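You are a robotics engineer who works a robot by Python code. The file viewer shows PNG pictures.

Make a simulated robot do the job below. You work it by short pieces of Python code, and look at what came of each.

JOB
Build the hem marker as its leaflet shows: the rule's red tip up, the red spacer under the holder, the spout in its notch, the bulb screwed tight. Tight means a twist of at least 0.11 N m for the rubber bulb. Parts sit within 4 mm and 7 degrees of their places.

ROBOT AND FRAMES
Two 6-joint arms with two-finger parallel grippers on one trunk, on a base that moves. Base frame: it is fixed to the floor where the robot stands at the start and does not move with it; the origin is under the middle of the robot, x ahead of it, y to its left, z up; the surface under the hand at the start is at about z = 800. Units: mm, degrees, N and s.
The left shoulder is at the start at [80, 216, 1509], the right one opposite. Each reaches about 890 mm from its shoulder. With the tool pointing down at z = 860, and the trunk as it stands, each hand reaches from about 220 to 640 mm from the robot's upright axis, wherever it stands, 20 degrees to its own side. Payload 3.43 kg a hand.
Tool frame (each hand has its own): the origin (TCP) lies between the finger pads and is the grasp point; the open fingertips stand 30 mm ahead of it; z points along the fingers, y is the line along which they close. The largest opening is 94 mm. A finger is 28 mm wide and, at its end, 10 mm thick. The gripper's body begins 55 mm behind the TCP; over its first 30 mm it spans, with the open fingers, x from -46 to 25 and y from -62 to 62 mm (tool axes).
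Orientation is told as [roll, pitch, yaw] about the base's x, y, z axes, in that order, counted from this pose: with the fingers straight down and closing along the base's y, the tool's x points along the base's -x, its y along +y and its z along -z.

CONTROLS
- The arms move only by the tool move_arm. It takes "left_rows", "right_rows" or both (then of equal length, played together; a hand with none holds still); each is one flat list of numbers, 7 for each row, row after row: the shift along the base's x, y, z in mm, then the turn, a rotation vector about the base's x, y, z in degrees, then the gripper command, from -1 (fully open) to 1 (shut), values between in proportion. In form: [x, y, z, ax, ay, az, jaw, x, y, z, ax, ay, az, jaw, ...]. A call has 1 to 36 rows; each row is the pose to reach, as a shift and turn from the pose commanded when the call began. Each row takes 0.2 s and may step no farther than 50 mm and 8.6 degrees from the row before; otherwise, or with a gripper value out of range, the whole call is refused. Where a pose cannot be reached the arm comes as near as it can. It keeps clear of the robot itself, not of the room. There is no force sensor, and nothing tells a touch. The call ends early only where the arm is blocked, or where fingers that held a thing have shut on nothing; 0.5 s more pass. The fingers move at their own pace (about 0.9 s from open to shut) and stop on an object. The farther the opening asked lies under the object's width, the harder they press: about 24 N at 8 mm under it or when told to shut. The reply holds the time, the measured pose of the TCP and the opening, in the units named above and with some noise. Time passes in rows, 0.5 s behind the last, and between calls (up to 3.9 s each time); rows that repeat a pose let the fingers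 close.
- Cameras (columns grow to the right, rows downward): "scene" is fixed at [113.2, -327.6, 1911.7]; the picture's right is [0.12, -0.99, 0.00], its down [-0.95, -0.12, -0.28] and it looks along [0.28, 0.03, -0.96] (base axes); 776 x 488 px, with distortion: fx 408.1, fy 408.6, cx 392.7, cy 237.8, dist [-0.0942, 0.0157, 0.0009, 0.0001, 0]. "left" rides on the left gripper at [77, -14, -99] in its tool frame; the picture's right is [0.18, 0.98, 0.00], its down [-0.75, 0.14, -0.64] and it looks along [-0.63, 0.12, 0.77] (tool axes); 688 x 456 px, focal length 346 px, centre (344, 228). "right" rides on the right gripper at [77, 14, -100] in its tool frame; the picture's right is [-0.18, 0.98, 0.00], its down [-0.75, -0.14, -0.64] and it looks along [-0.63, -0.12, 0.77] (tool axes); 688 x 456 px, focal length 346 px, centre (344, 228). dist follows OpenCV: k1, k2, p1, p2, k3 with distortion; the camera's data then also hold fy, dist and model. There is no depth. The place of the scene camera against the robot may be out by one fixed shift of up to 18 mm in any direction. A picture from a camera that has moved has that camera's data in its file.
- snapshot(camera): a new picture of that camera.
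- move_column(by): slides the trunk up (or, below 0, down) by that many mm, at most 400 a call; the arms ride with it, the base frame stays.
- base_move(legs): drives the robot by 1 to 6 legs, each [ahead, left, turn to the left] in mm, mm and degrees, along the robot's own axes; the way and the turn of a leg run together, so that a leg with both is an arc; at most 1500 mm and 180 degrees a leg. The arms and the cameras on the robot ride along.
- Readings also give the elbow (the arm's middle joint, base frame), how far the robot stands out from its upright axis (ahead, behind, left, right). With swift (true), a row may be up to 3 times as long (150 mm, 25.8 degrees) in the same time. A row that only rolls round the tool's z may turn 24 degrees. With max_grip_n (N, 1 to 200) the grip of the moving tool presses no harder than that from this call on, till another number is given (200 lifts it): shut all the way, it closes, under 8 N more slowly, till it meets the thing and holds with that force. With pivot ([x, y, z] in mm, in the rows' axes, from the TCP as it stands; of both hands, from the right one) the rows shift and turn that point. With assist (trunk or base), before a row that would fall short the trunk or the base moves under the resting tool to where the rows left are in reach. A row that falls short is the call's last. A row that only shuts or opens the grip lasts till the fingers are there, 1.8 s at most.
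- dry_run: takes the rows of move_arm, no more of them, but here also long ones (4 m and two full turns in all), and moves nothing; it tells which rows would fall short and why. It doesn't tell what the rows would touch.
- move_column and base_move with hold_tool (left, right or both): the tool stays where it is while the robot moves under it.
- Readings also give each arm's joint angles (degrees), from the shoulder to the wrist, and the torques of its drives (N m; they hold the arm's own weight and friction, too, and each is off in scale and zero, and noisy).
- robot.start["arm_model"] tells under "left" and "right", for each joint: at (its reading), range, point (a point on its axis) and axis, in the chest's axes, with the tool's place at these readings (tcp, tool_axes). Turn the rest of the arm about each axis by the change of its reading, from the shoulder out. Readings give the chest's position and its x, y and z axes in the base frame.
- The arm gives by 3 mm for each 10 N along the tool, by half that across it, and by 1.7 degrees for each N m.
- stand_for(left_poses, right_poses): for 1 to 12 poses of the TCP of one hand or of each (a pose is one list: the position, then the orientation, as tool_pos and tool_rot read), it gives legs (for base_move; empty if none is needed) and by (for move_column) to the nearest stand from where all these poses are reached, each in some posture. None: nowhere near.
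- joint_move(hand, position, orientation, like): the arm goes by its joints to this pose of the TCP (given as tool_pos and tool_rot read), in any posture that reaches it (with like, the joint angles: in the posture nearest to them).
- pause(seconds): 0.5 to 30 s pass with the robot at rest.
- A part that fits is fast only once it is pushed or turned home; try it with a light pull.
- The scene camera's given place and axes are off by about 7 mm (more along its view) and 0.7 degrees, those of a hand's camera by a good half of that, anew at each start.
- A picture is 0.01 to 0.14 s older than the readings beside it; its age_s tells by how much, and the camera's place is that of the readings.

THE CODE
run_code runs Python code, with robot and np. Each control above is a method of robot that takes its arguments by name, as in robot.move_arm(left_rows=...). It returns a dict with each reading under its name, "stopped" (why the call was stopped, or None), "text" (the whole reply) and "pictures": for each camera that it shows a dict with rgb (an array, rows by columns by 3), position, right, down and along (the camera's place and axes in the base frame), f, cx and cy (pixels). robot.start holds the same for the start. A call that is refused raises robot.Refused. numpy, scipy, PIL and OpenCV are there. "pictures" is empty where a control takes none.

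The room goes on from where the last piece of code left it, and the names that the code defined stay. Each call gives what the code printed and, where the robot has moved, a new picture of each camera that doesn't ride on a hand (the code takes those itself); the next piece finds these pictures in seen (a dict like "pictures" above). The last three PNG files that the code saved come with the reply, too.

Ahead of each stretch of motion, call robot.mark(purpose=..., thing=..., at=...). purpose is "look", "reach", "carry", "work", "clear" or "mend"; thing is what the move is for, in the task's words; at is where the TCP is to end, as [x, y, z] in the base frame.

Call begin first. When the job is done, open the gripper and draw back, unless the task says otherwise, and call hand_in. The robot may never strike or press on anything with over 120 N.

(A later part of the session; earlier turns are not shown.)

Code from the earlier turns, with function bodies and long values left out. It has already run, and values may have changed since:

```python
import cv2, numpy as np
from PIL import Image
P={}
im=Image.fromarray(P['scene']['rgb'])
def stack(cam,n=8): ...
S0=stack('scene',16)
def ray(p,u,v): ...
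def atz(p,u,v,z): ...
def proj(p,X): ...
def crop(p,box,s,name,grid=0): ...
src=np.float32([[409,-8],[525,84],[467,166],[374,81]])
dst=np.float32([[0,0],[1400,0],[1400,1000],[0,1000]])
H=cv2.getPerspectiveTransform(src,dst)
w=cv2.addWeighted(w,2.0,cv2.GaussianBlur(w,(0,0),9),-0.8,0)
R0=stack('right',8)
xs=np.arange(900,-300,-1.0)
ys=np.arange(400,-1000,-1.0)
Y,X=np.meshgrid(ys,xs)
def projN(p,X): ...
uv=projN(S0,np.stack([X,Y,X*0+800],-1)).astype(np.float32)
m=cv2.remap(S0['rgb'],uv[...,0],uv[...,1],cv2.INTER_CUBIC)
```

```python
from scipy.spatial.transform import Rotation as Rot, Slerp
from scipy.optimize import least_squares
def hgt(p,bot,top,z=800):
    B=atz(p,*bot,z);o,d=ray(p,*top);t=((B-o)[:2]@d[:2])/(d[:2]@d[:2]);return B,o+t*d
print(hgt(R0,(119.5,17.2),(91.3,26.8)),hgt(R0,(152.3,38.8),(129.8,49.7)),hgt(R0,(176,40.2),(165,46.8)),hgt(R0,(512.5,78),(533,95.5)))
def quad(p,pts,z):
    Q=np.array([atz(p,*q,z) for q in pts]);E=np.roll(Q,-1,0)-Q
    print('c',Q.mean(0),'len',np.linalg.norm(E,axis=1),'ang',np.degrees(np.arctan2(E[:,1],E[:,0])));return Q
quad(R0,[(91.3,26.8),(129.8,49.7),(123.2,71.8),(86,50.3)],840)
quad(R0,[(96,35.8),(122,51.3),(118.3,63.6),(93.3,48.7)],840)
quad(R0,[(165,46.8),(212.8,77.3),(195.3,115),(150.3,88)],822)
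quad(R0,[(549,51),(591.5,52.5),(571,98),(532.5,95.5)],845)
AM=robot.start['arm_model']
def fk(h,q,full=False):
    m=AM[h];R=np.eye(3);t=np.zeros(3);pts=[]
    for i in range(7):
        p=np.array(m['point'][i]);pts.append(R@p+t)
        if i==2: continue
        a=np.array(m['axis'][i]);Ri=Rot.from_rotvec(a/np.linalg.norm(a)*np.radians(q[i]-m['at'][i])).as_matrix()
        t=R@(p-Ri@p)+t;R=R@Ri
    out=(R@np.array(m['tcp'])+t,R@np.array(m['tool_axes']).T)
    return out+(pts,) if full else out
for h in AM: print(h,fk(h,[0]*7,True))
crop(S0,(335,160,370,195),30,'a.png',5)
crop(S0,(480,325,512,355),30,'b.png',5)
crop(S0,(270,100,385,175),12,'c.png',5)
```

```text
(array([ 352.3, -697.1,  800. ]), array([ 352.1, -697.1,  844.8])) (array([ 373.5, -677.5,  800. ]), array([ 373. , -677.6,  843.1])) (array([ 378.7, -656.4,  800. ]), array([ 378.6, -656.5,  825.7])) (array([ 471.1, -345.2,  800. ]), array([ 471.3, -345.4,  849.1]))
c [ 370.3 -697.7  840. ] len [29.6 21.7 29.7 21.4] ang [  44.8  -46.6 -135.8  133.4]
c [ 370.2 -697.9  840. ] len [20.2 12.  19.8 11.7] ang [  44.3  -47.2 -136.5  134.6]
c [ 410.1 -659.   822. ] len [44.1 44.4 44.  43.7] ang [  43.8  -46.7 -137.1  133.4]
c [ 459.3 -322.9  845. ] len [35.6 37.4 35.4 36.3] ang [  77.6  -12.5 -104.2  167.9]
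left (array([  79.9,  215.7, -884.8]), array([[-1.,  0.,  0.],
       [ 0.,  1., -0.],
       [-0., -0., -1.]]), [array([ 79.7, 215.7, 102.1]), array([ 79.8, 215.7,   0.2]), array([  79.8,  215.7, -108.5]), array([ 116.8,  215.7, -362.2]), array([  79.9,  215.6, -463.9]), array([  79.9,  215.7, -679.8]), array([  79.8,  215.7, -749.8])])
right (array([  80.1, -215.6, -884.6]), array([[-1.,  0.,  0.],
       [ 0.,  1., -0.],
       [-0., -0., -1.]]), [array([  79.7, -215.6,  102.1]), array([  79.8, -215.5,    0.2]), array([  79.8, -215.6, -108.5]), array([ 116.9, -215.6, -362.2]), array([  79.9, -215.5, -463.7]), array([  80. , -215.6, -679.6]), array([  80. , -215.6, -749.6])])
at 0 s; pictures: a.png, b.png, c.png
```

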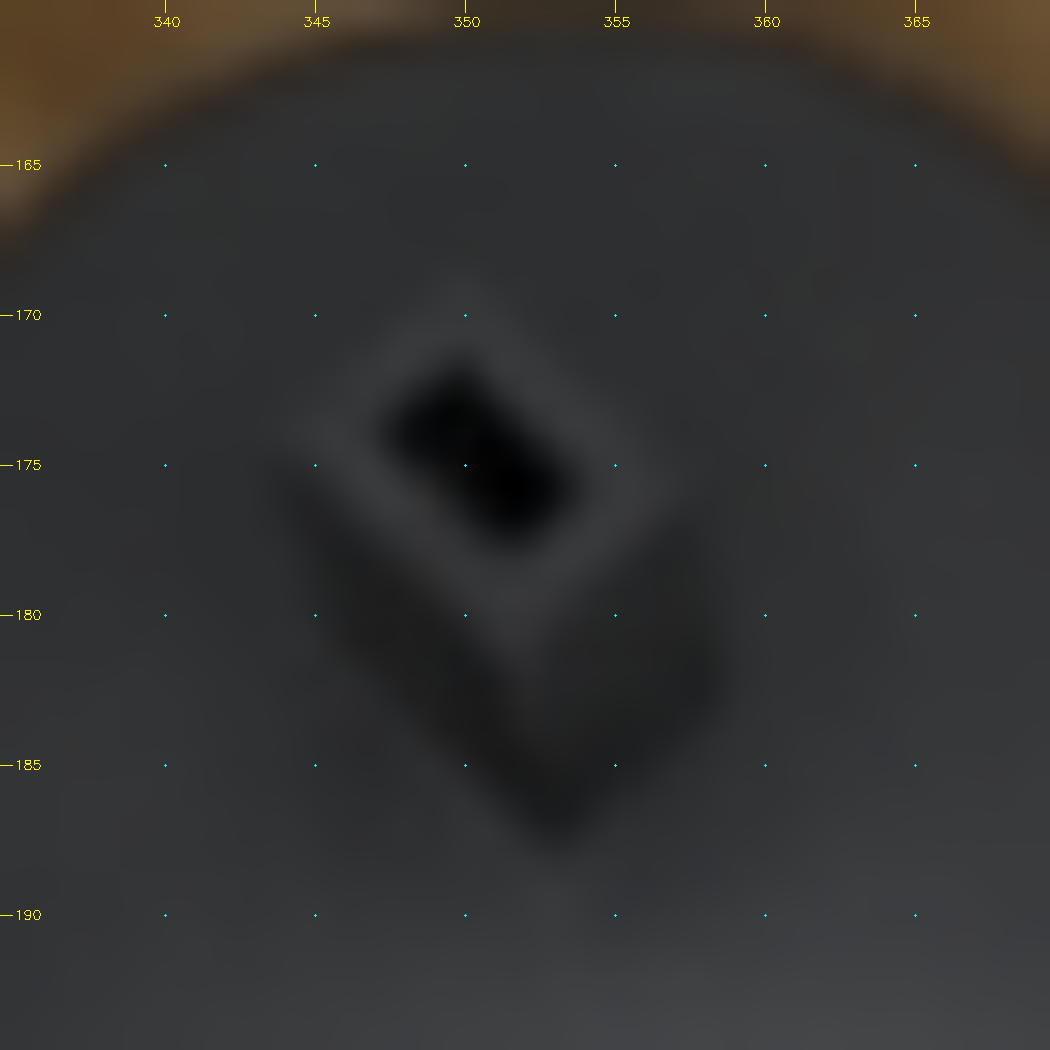

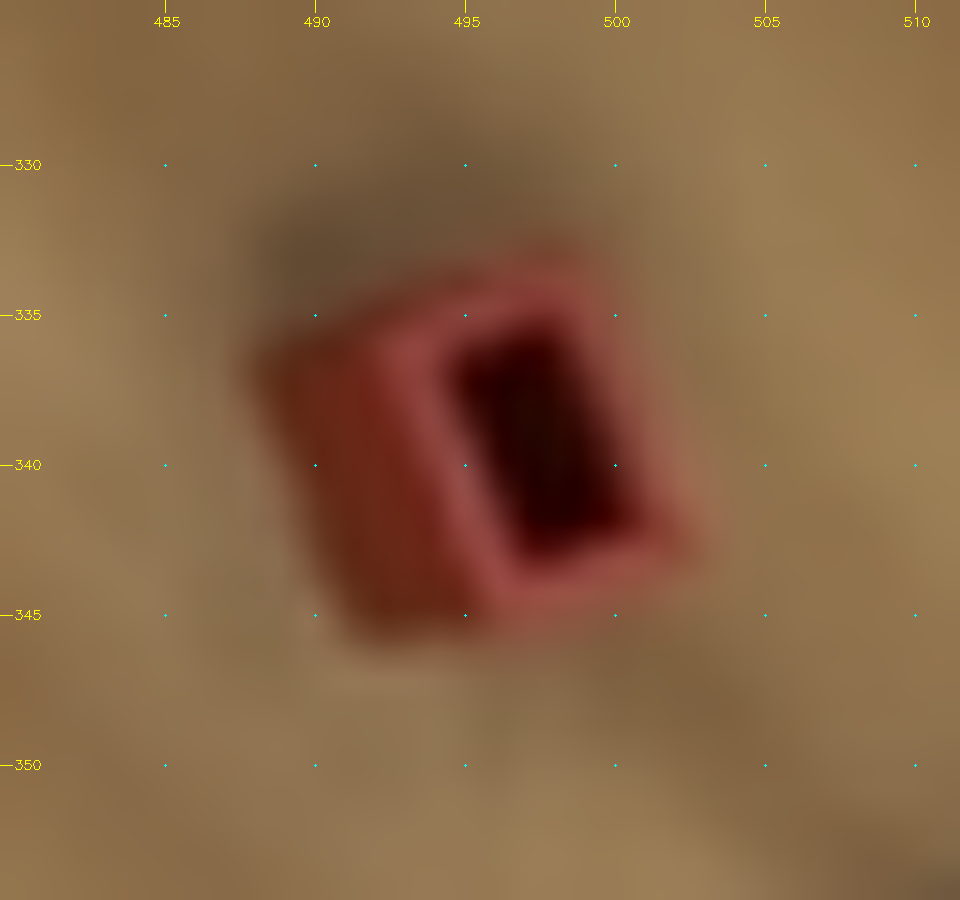

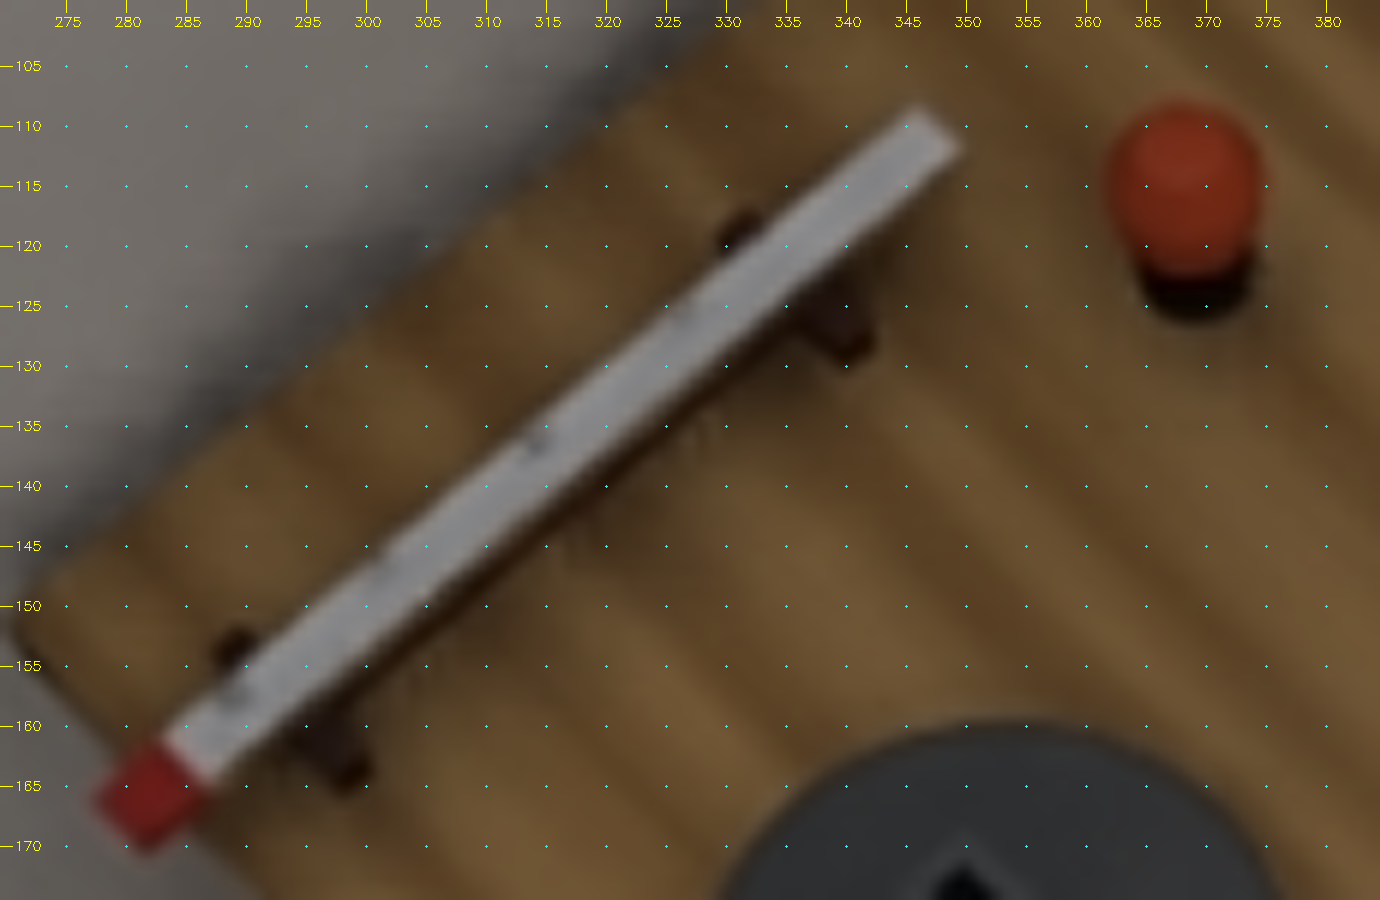

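```python
PSI=-38.8
def Rz(a): return Rot.from_euler('z',a,degrees=True).as_matrix()
def Ry(a): return Rot.from_euler('y',a,degrees=True).as_matrix()
def Rx(a): return Rot.from_euler('x',a,degrees=True).as_matrix()
D0=np.diag([-1.,1,-1])
def Rrpy(r): return Rot.from_euler('xyz',r,degrees=True).as_matrix()@D0
def rpy(R): return Rot.from_matrix(R@D0).as_euler('xyz',degrees=True)
RB=Rz(PSI)
def B(a,l,z): return RB@np.array([a,l,z],float)
def toB(p): return RB.T@np.array(p)
def ori(head,tilt,top=False):
    # bench heading, tilt from vertical toward heading, camera on top or beneath
    return Rz(PSI+head)@Ry(-tilt)@(Rz(180) if top else np.eye(3))@D0
LO=np.array([-107,-66,-1e3,2,-164,-115,-172]);HI=np.array([107,124,1e3,147,164,115,172])
def wrap(a): return (a+180)%360-180
def ik(h,p,R,ch):
    s=1 if h=='left' else -1
    C,Rc=ch;p=Rc.T@(p-C);R=Rc.T@R
    w=p-205*R[:,2]-np.array([79.8,s*215.7,0.2]);out=[]
    L1=np.hypot(37,362.4);L2=np.hypot(37,317.5);a1=np.degrees(np.arctan2(37,362.4));a2=np.degrees(np.arctan2(37,317.5))
    yaw=np.degrees(np.arctan2(w[1],w[0]));r=np.hypot(w[0],w[1]);d=np.linalg.norm(w)
    c=(d*d-L1*L1-L2*L2)/(2*L1*L2)
    if abs(c)>1: return []
    e=np.arccos(c);q4=np.degrees(e)+a1+a2
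    q2=np.degrees(np.arctan2(r,-w[2])-np.arctan2(L2*np.sin(e),L1+L2*np.cos(e)))-a1
    M=(Rz(yaw)@Ry(-q2-q4)).T@R@D0
    A,Bb,Cc=Rot.from_matrix(M).as_euler('ZYZ',degrees=True)
    for (x,y,z) in [(A,Bb,Cc),(A+180,-Bb,Cc+180)]:
        out.append(np.array([s*yaw,q2,0,q4,wrap(s*x),-y,wrap(s*z)]))
    return out
def marg(q):
    m=np.minimum(q-LO,HI-q);return min(m.min(),q[3]-30,abs(q[5])-8)
off=np.array([-15,6,0])
Q=quad(S0,[(349.8,171.2),(354,175.7),(351.5,178),(347,173.8)],850);print(toB(Q.mean(0)+off))
Q=quad(S0,[(491.7,335.5),(498.7,332.3),(503,343.2),(495.8,346)],845);print(toB(Q.mean(0)+off))
print(hgt(S0,(491.5,346.3),(495.8,346)),hgt(S0,(353,187.8),(352,180.5),810))
def tri(obs):
    A=np.zeros((3,3));b=np.zeros(3)
    for p,uv in obs:
        o,d=ray(p,*uv);M=np.eye(3)-np.outer(d,d);A+=M;b+=M@o
    X=np.linalg.solve(A,b);return X,[proj(p,X)-uv for p,uv in obs]
So=dict(S0);So['position']=S0['position']+off
print('motor',tri([(So,(493.5,258.5)),(R0,(252,2))]))
G={'rule':[('left',B(550,427,835),ori(0,30)),('left',B(539,249,1010),ori(-3,60,1)),('left',B(539,249,945),ori(-3,60,1))],
 'sp':[('right',B(502,-350,833),ori(64,60,1)),('right',B(539,241,1135),ori(87,60,1)),('right',B(539,241,885),ori(87,60,1))],
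 'ho':[('right',B(724,-319,833),ori(83,60,1)),('right',B(539,241,1135),ori(87,60,1)),('right',B(539,241,930),ori(87,60,1))],
 'bo':[('left',B(560,36,850),ori(27,25)),('left',B(542,305,990),ori(-93,25))],
 'bu':[('left',B(718,368,860),ori(0,0))],
 'scL':[('left',B(542,305,1050),ori(0,0))],
 'scR':[('right',B(542,305,1050),ori(0,0))]}
def ev(a0,l0,hd,show=False):
    res={}
    for k,v in G.items():
        row=[]
        for dz in range(0,-401,-50):
            ch=(B(a0,l0,1508.5+dz),Rz(PSI+hd))
            row.append(min(max([marg(q) for q in ik(h,p,R,ch)[:1]]+[-99]) for h,p,R in v))
        res[k]=np.array(row)
        if show: print(k,res[k])
    return res
for st in [(60,0,0),(100,0,0),(100,-60,0),(60,-60,0),(100,-30,-10),(100,-100,10)]:
    print(st);ev(*st,True)
```

```text
c [ 596.8 -147.8  850. ] len [18.9  9.9 18.7 11.2] ang [-131.7  142.9   52.2  -36.6]
[542.3 254.1 850. ]
c [ 189.7 -588.8  845. ] len [20.3 29.2 20.3 28. ] ang [ -60.2 -154.2  116.5   25.8]
[ 501.3 -344.7  845. ]
(array([ 172.8, -585.4,  800. ]), array([ 172.2, -585.5,  846.8])) (array([ 574.2, -154.5,  810. ]), array([ 574.8, -156.2,  860.3]))
motor (array([ 349.2, -530.8,  983.8]), [array([0.5, 0. ]), array([ 2.4, -0.9])])
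(60, 0, 0)
rule [13.7 13.7  9.7  6.5  3.7  0.3 -4.  -6.8 -7.8]
sp [-99.    3.6  17.1  11.3   6.3   1.9  -1.9  -5.1  -7.7]
ho [-99.  -99.  -99.  -99.  -99.  -99.  -99.    7.8   3.2]
bo [  6.5  -1.5  -9.  -16.2 -22.9 -29.  -34.2 -38.2 -40.9]
bu [-99.  -99.  -99.    8.7  19.9  11.4   4.   -2.5  -8.4]
scL [  1.1  -7.4 -15.8 -24.  -31.9 -39.2 -45.8 -51.5 -56.1]
scR [-99.  -99.    0.4   8.8   6.8   1.7  -2.1  -4.4  -4.6]
(100, 0, 0)
rule [ 13.6  18.4  13.5   7.8   0.6  -5.6 -10.5 -13.6 -14.6]
sp [-99.   18.8  12.8   7.    2.   -2.3  -6.1  -9.1 -11.3]
ho [-99.  -99.  -99.  -99.  -99.    1.    6.5   1.9  -1.7]
bo [  3.8  -4.2 -11.9 -19.4 -26.3 -32.6 -37.7 -41.3 -43. ]
bu [-99.  -99.   15.1  21.9  13.1   5.2  -2.1  -8.7 -14.8]
scL [ -0.6  -9.5 -18.4 -27.3 -35.9 -44.  -51.3 -57.5 -62.6]
scR [-12.    8.7  13.4   6.2   0.2  -4.8  -8.9 -12.  -13.8]
(100, -60, 0)
rule [ 26.3  26.7  18.1  10.4   3.5  -2.3  -6.9  -9.8 -10.7]
sp [-99.   -2.4  17.   11.9   7.2   2.9  -1.   -4.3  -7. ]
ho [-99.  -99.  -99.  -99.   -3.2  13.7   8.5   4.5   1.1]
bo [  2.5  -5.5 -13.2 -20.5 -27.4 -33.5 -38.6 -42.3 -44.4]
bu [-99.  -99.    3.1  19.4  16.1   8.    0.8  -5.8 -11.7]
scL [  0.2  -8.5 -17.2 -25.8 -34.  -41.7 -48.6 -54.6 -59.4]
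scR [-99 -99 -99 -99 -99 -99 -99 -99 -99]
(60, -60, 0)
rule [22.  29.7 22.5 15.1  8.6  3.2 -0.9 -3.4 -6.3]
sp [-99.  -99.    8.2  15.8  11.1   6.8   2.9  -0.5  -3.4]
ho [-99.  -99.  -99.  -99.  -99.  -99.   11.1   8.9   5.1]
bo [  5.7  -2.4  -9.9 -17.  -23.6 -29.6 -34.7 -38.8 -41.7]
bu [-99.  -99.  -99.   -9.8  11.4  15.2   7.5   0.9  -4.9]
scL [  2.1  -6.3 -14.5 -22.5 -30.  -37.1 -43.5 -48.9 -53.3]
scR [-99 -99 -99 -99 -99 -99 -99 -99 -99]
(100, -30, -10)
rule [ 27.   22.9  14.1   6.   -1.3  -7.8 -12.9 -16.4 -17.5]
sp [-99.  -99.   15.2  14.    9.2   4.9   1.1  -2.3  -5. ]
ho [-99.  -99.  -99.  -99.  -99.  -99.    7.    8.1   4.1]
bo [  0.3  -7.8 -15.7 -23.2 -30.4 -36.7 -41.6 -44.5 -45.3]
bu [-99.    7.   23.8  19.   10.4   2.6  -4.7 -11.4 -17.6]
scL [ -1.2 -10.3 -19.5 -28.8 -37.8 -46.4 -54.1 -60.6 -64.1]
scR [-99 -99 -99 -99 -99 -99 -99 -99 -99]
(100, -100, 10)
rule [15.3 32.4 24.2 16.8 10.5  5.2  1.3 -1.2 -4.9]
sp [-99.    3.9  15.5  10.4   5.8   1.5  -2.5  -5.8  -8.4]
ho [-99.  -99.  -99.    2.1  16.   10.7   6.4   2.7  -0.4]
bo [  5.7  -2.4 -10.  -17.1 -23.7 -29.6 -34.7 -38.9 -41.9]
bu [-99.  -99.  -99.  -99.    4.6  16.1   9.6   2.9  -2.9]
scL [  2.7  -5.6 -13.7 -21.5 -29.  -35.9 -42.1 -47.4 -51.7]
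scR [-99 -99 -99 -99 -99 -99 -99 -99 -99]
at 0 s; pictures: none, as the robot has not moved
```

```python
robot.mark(purpose='reach',thing='rule',at=B(463,288,1020).round().tolist())
r=robot.base_move(legs=[[96,-34,-38.8]])
print(r['text'])
L1=stack('left',6);R1=stack('right',6);S1=stack('scene',10)
print({k:v for k,v in S1.items() if k!='rgb'})
crop(L1,(0,0,688,456),2,'l.png',50);crop(R1,(0,0,688,456),2,'r.png',50)
np.set_printoptions(precision=4)
for i in range(4):
    s=robot.snapshot(camera='left');p=s['pictures']['left'];print(s.keys(),p['position'],p['along'])
np.set_printoptions(precision=1)
```

```text
t: 2.1
left_tool_pos: [543.7, -78.7, 1019.8]
left_tool_rot: [0.1, 0.0, -39.9]
left_gripper_width: 94.1
left_joint angles: [14.3, -8.5, 0.0, 119.8, -0.1, -111.2, -14.3]
left_joint torques: [0.52, 5.74, 0.35, 5.43, 0.07, -0.06, -0.03]
left_elbow: [265.5, 55.3, 1145.7]
right_tool_pos: [73.3, -717.5, 1059.7]
right_tool_rot: [0.1, -0.1, -39.8]
right_gripper_width: 94.0
right_joint angles: [40.9, 15.9, 0.0, 98.1, 0.1, -114.0, -40.9]
right_joint torques: [-0.67, 11.51, 0.34, 6.09, 0.03, 0.05, -0.05]
right_elbow: [24.1, -416.9, 1170.6]
trunk travel left (down, up): [-840.0, 0.0]
robot x, y, heading: [80.2, -63.4, -39.9]
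stands out: [468.0, 397.0, 361.0, 567.0]
chest position: [79.5, -67.5, 1507.7]
chest axes: [[0.7668, -0.6419, -0.0013], [0.6419, 0.7668, 0.0012], [0.0002, -0.0017, 1.0]]
{'position': array([ 113.2, -327.6, 1911.7]), 'right': array([ 0.1, -1. ,  0. ]), 'down': array([-1. , -0.1, -0.3]), 'along': array([ 0.3,  0. , -1. ]), 'f': 408.1, 'cx': 392.7, 'cy': 237.8, 'fy': 408.6, 'dist': array([-0.1,  0. ,  0. ,  0. ,  0. ]), 'model': 'radial', 'age_s': 0.044}
dict_keys(['stopped', 'text', 'taken', 'pictures']) [ 473.9  -40.  1121.8] [ 0.5606 -0.3141 -0.7662]
dict_keys(['stopped', 'text', 'taken', 'pictures']) [ 473.9  -40.  1121.8] [ 0.5606 -0.3141 -0.7662]
dict_keys(['stopped', 'text', 'taken', 'pictures']) [ 473.9  -40.  1121.8] [ 0.5606 -0.3141 -0.7662]
dict_keys(['stopped', 'text', 'taken', 'pictures']) [ 473.9  -40.  1121.8] [ 0.5606 -0.3141 -0.7662]
at 2 s; pictures: scene, l.png, r.png
```

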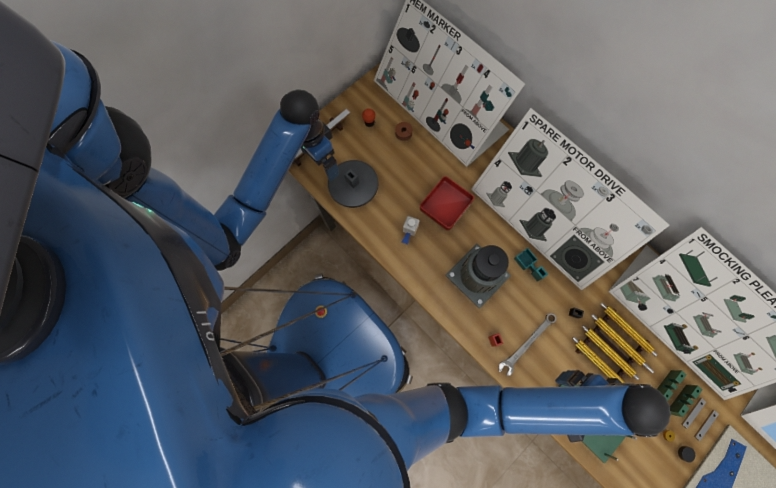

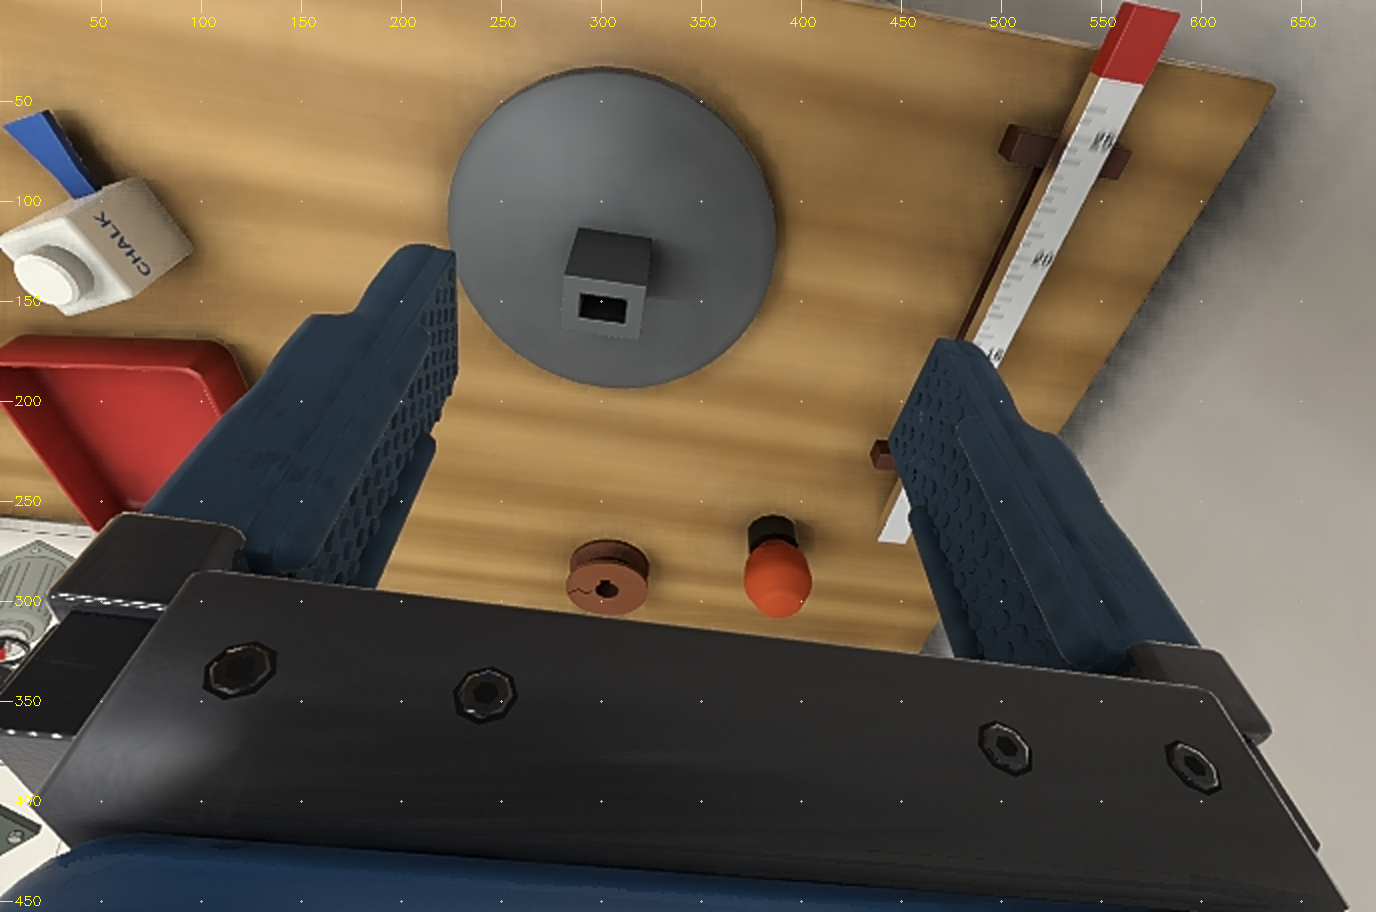

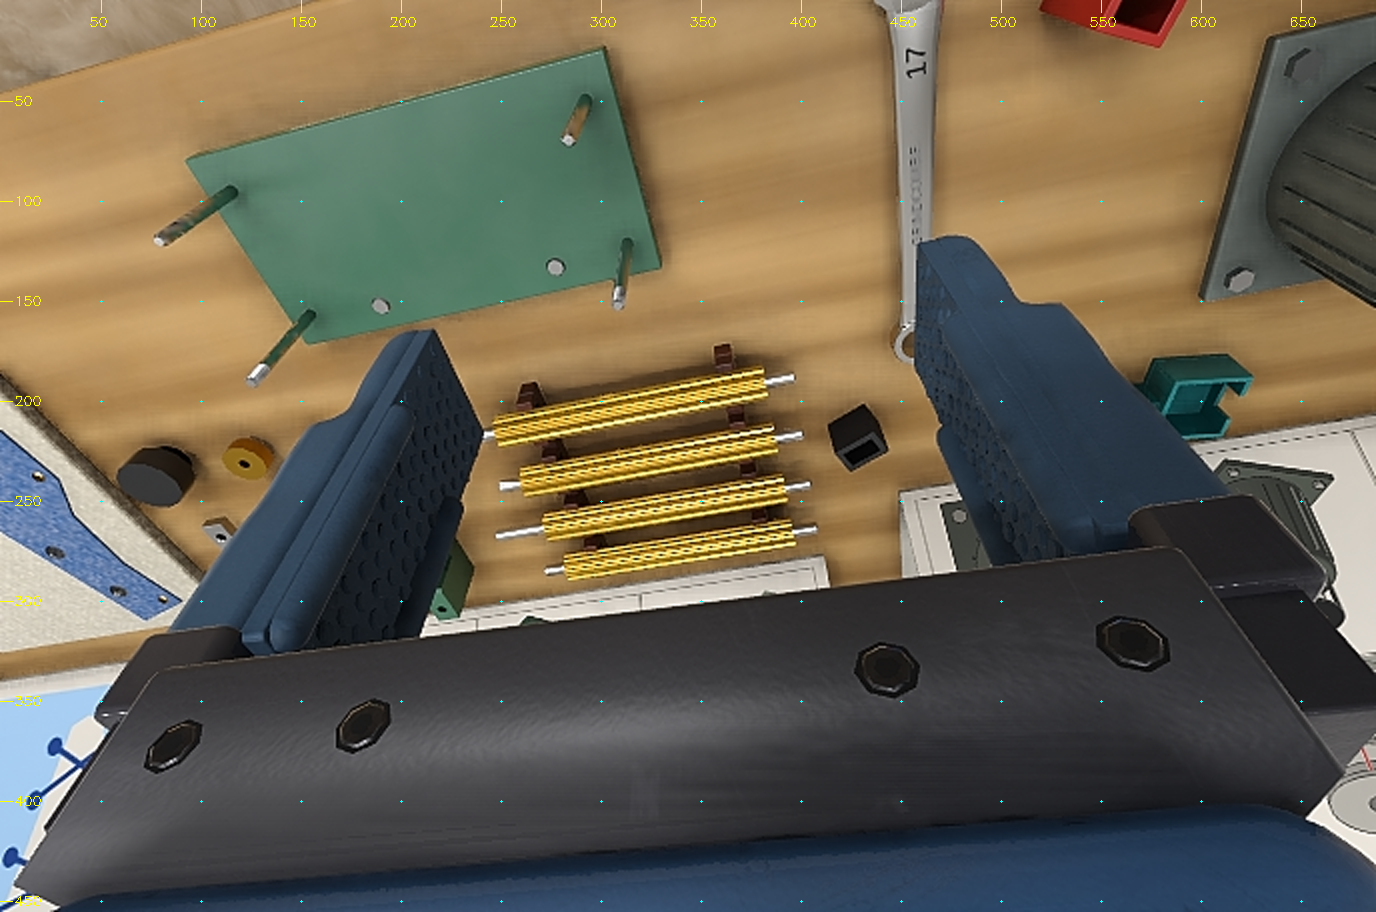

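```python
last=r
crop(L1,(270,105,340,180),14,'a.png',5)
crop(L1,(470,0,610,130),9,'b.png',10)
crop(L1,(360,205,470,315),11,'c.png',10)
print(R1['position'],R1['along'])
d=robot.dry_run(left_rows=[0,0,0,0,0,0,-1]);print(d)
```

```text
[  22.9 -656.5 1157.7] [ 0.4 -0.5 -0.8]
{'stopped': None, 'text': 'every row is in reach', 'every row is in reach': '', 'pictures': {}}
at 2 s; pictures: scene, a.png, b.png, c.png
```

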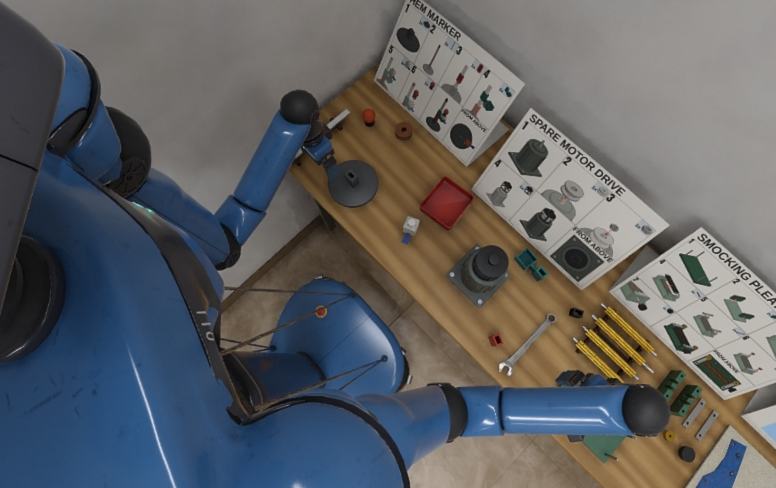

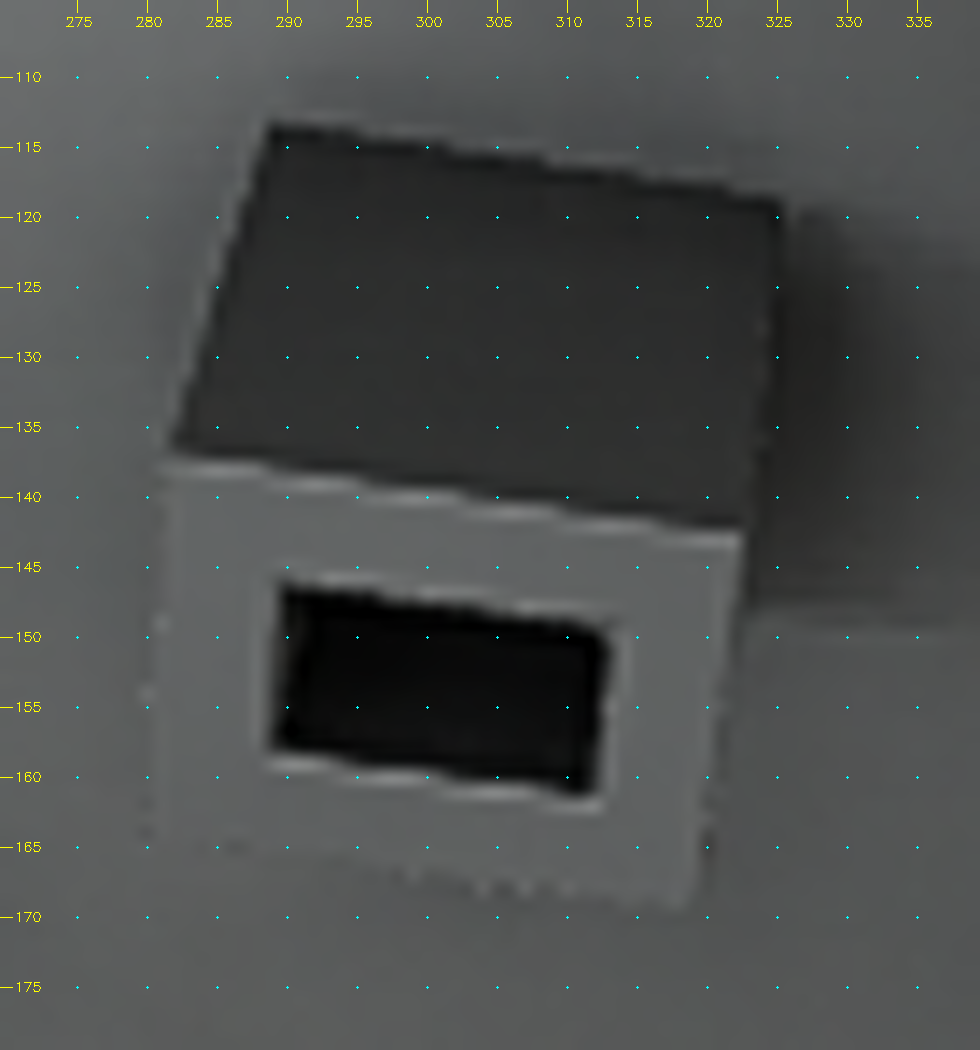

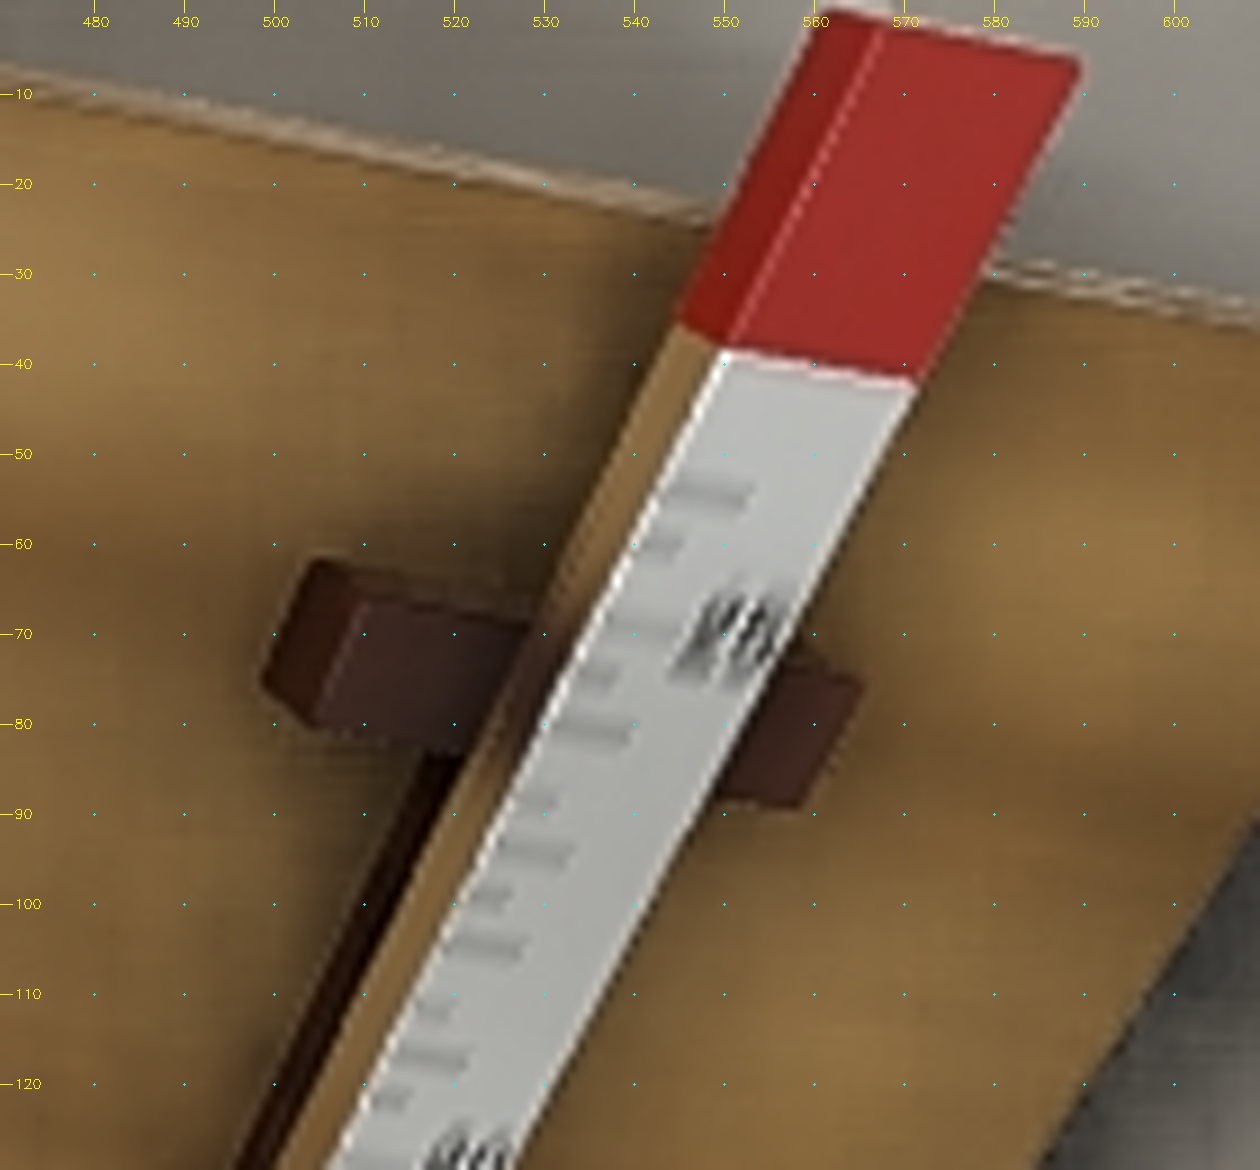

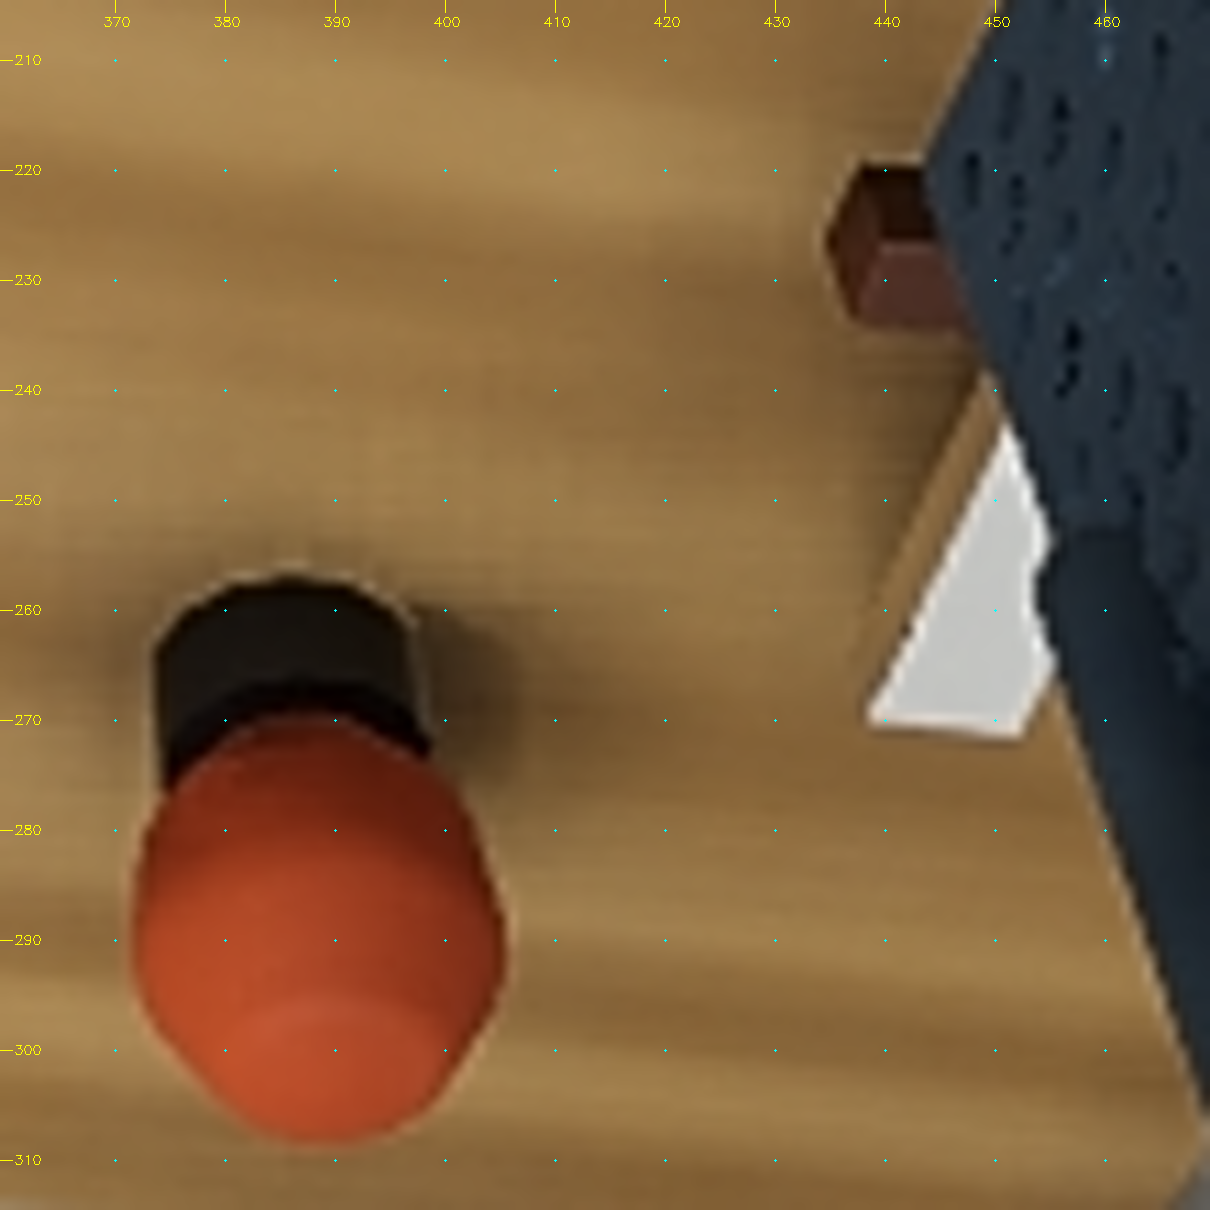

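```python
def quadB(p,pts,z):
    Q=np.array([toB(atz(p,*q,z)) for q in pts]);E=np.roll(Q,-1,0)-Q
    print('c',Q.mean(0),'len',np.linalg.norm(E,axis=1),'ang',np.degrees(np.arctan2(E[:,1],E[:,0])));return Q
print('rest',[toB(x) for x in hgt(L1,(498.3,76),(504.3,80.3))],[toB(x) for x in hgt(L1,(437.8,219.3),(440,226.5))])
print('rule',[toB(x) for x in hgt(L1,(544.7,35.3),(550,38.2),812)])
for z in (820,824): print(quadB(L1,[(567.8,1.7),(590,6.2),(452.2,271.6),(438.2,270.3)],z))
print('sock',[toB(x) for x in hgt(L1,(288.7,113.2),(281.4,137),810)],[toB(x) for x in hgt(L1,(325.6,118.8),(322.8,142.4),810)])
quadB(L1,[(289.4,146),(313.2,149.2),(312,161.5),(288.7,158.2)],860)
quadB(L1,[(281.4,137),(322.8,142.4),(319.3,169.6),(280.5,164.2)],860)
print('bulb',toB(atz(L1,386,257,800)),toB(atz(L1,373.5,266,800)),toB(atz(L1,397.5,266,800)))
print('bottle top',[toB(x) if i==0 else x for i,x in enumerate(tri([(L1,(23,140)),(R0,(566.8,78.5))]))])
print('corner',toB(atz(L1,638,42,800)),toB(atz(L1,460,325,800)))
print('holder',tri([(R1,(613.5,176.5)),(R0,(219.5,70))]),tri([(R1,(626,188)),(R0,(212.8,77.3))]))
crop(R1,(500,0,610,40),12,'a.png',10)
crop(R1,(560,165,640,230),14,'b.png',5)
crop(S1,(270,80,380,190),12,'c.png',10)
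```

```text
rest [array([464.8, 417.1, 800. ]), array([464.3, 417.3, 813.6])] [array([629.3, 418.4, 800. ]), array([629.5, 418.2, 813.3])]
rule [array([427. , 434.2, 812. ]), array([427.2, 434.1, 821.5])]
c [548.4 445.1 820. ] len [ 17.9 290.5  18.4 290.9] ang [  90.3    0.5  -88.3 -179.6]
[[403.1 435.  820. ]
 [403.  452.8 820. ]
 [693.4 455.6 820. ]
 [694.  437.1 820. ]]
c [546.3 442.7 824. ] len [ 17.6 286.6  18.2 287.1] ang [  90.3    0.5  -88.3 -179.6]
[[402.9 432.7 824. ]
 [402.9 450.4 824. ]
 [689.5 453.  824. ]
 [690.  434.9 824. ]]
sock [array([524.5, 236.5, 810. ]), array([524.5, 236.5, 859.6])] [array([524.3, 270.7, 810. ]), array([524.3, 270.2, 858.5])]
c [536.8 253.4 860. ] len [19.6 11.6 19.7 11.3] ang [  90.8    1.   -89.9 -179.4]
c [536.7 253.5 860. ] len [33.6 25.7 33.3 25.1] ang [  91.2    0.4  -89.8 -179. ]
bulb [700.5 372.7 800. ] [719.6 360.2 800. ] [714.5 391.9 800. ]
bottle top [array([559.9,  31.5, 861.8]), [array([0.2, 0.4]), array([ 0.2, -0.3])]]
corner [420.2 520.6 800. ] [829.4 525.1 800. ]
holder (array([ 407.9, -622.4,  805.1]), [array([-1. ,  2.7]), array([ 2.4, -2.5])]) (array([ 407.9, -622.2,  828.9]), [array([-0.9,  2.4]), array([ 2.1, -2.2])])
at 2 s; pictures: a.png, b.png, c.png
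```

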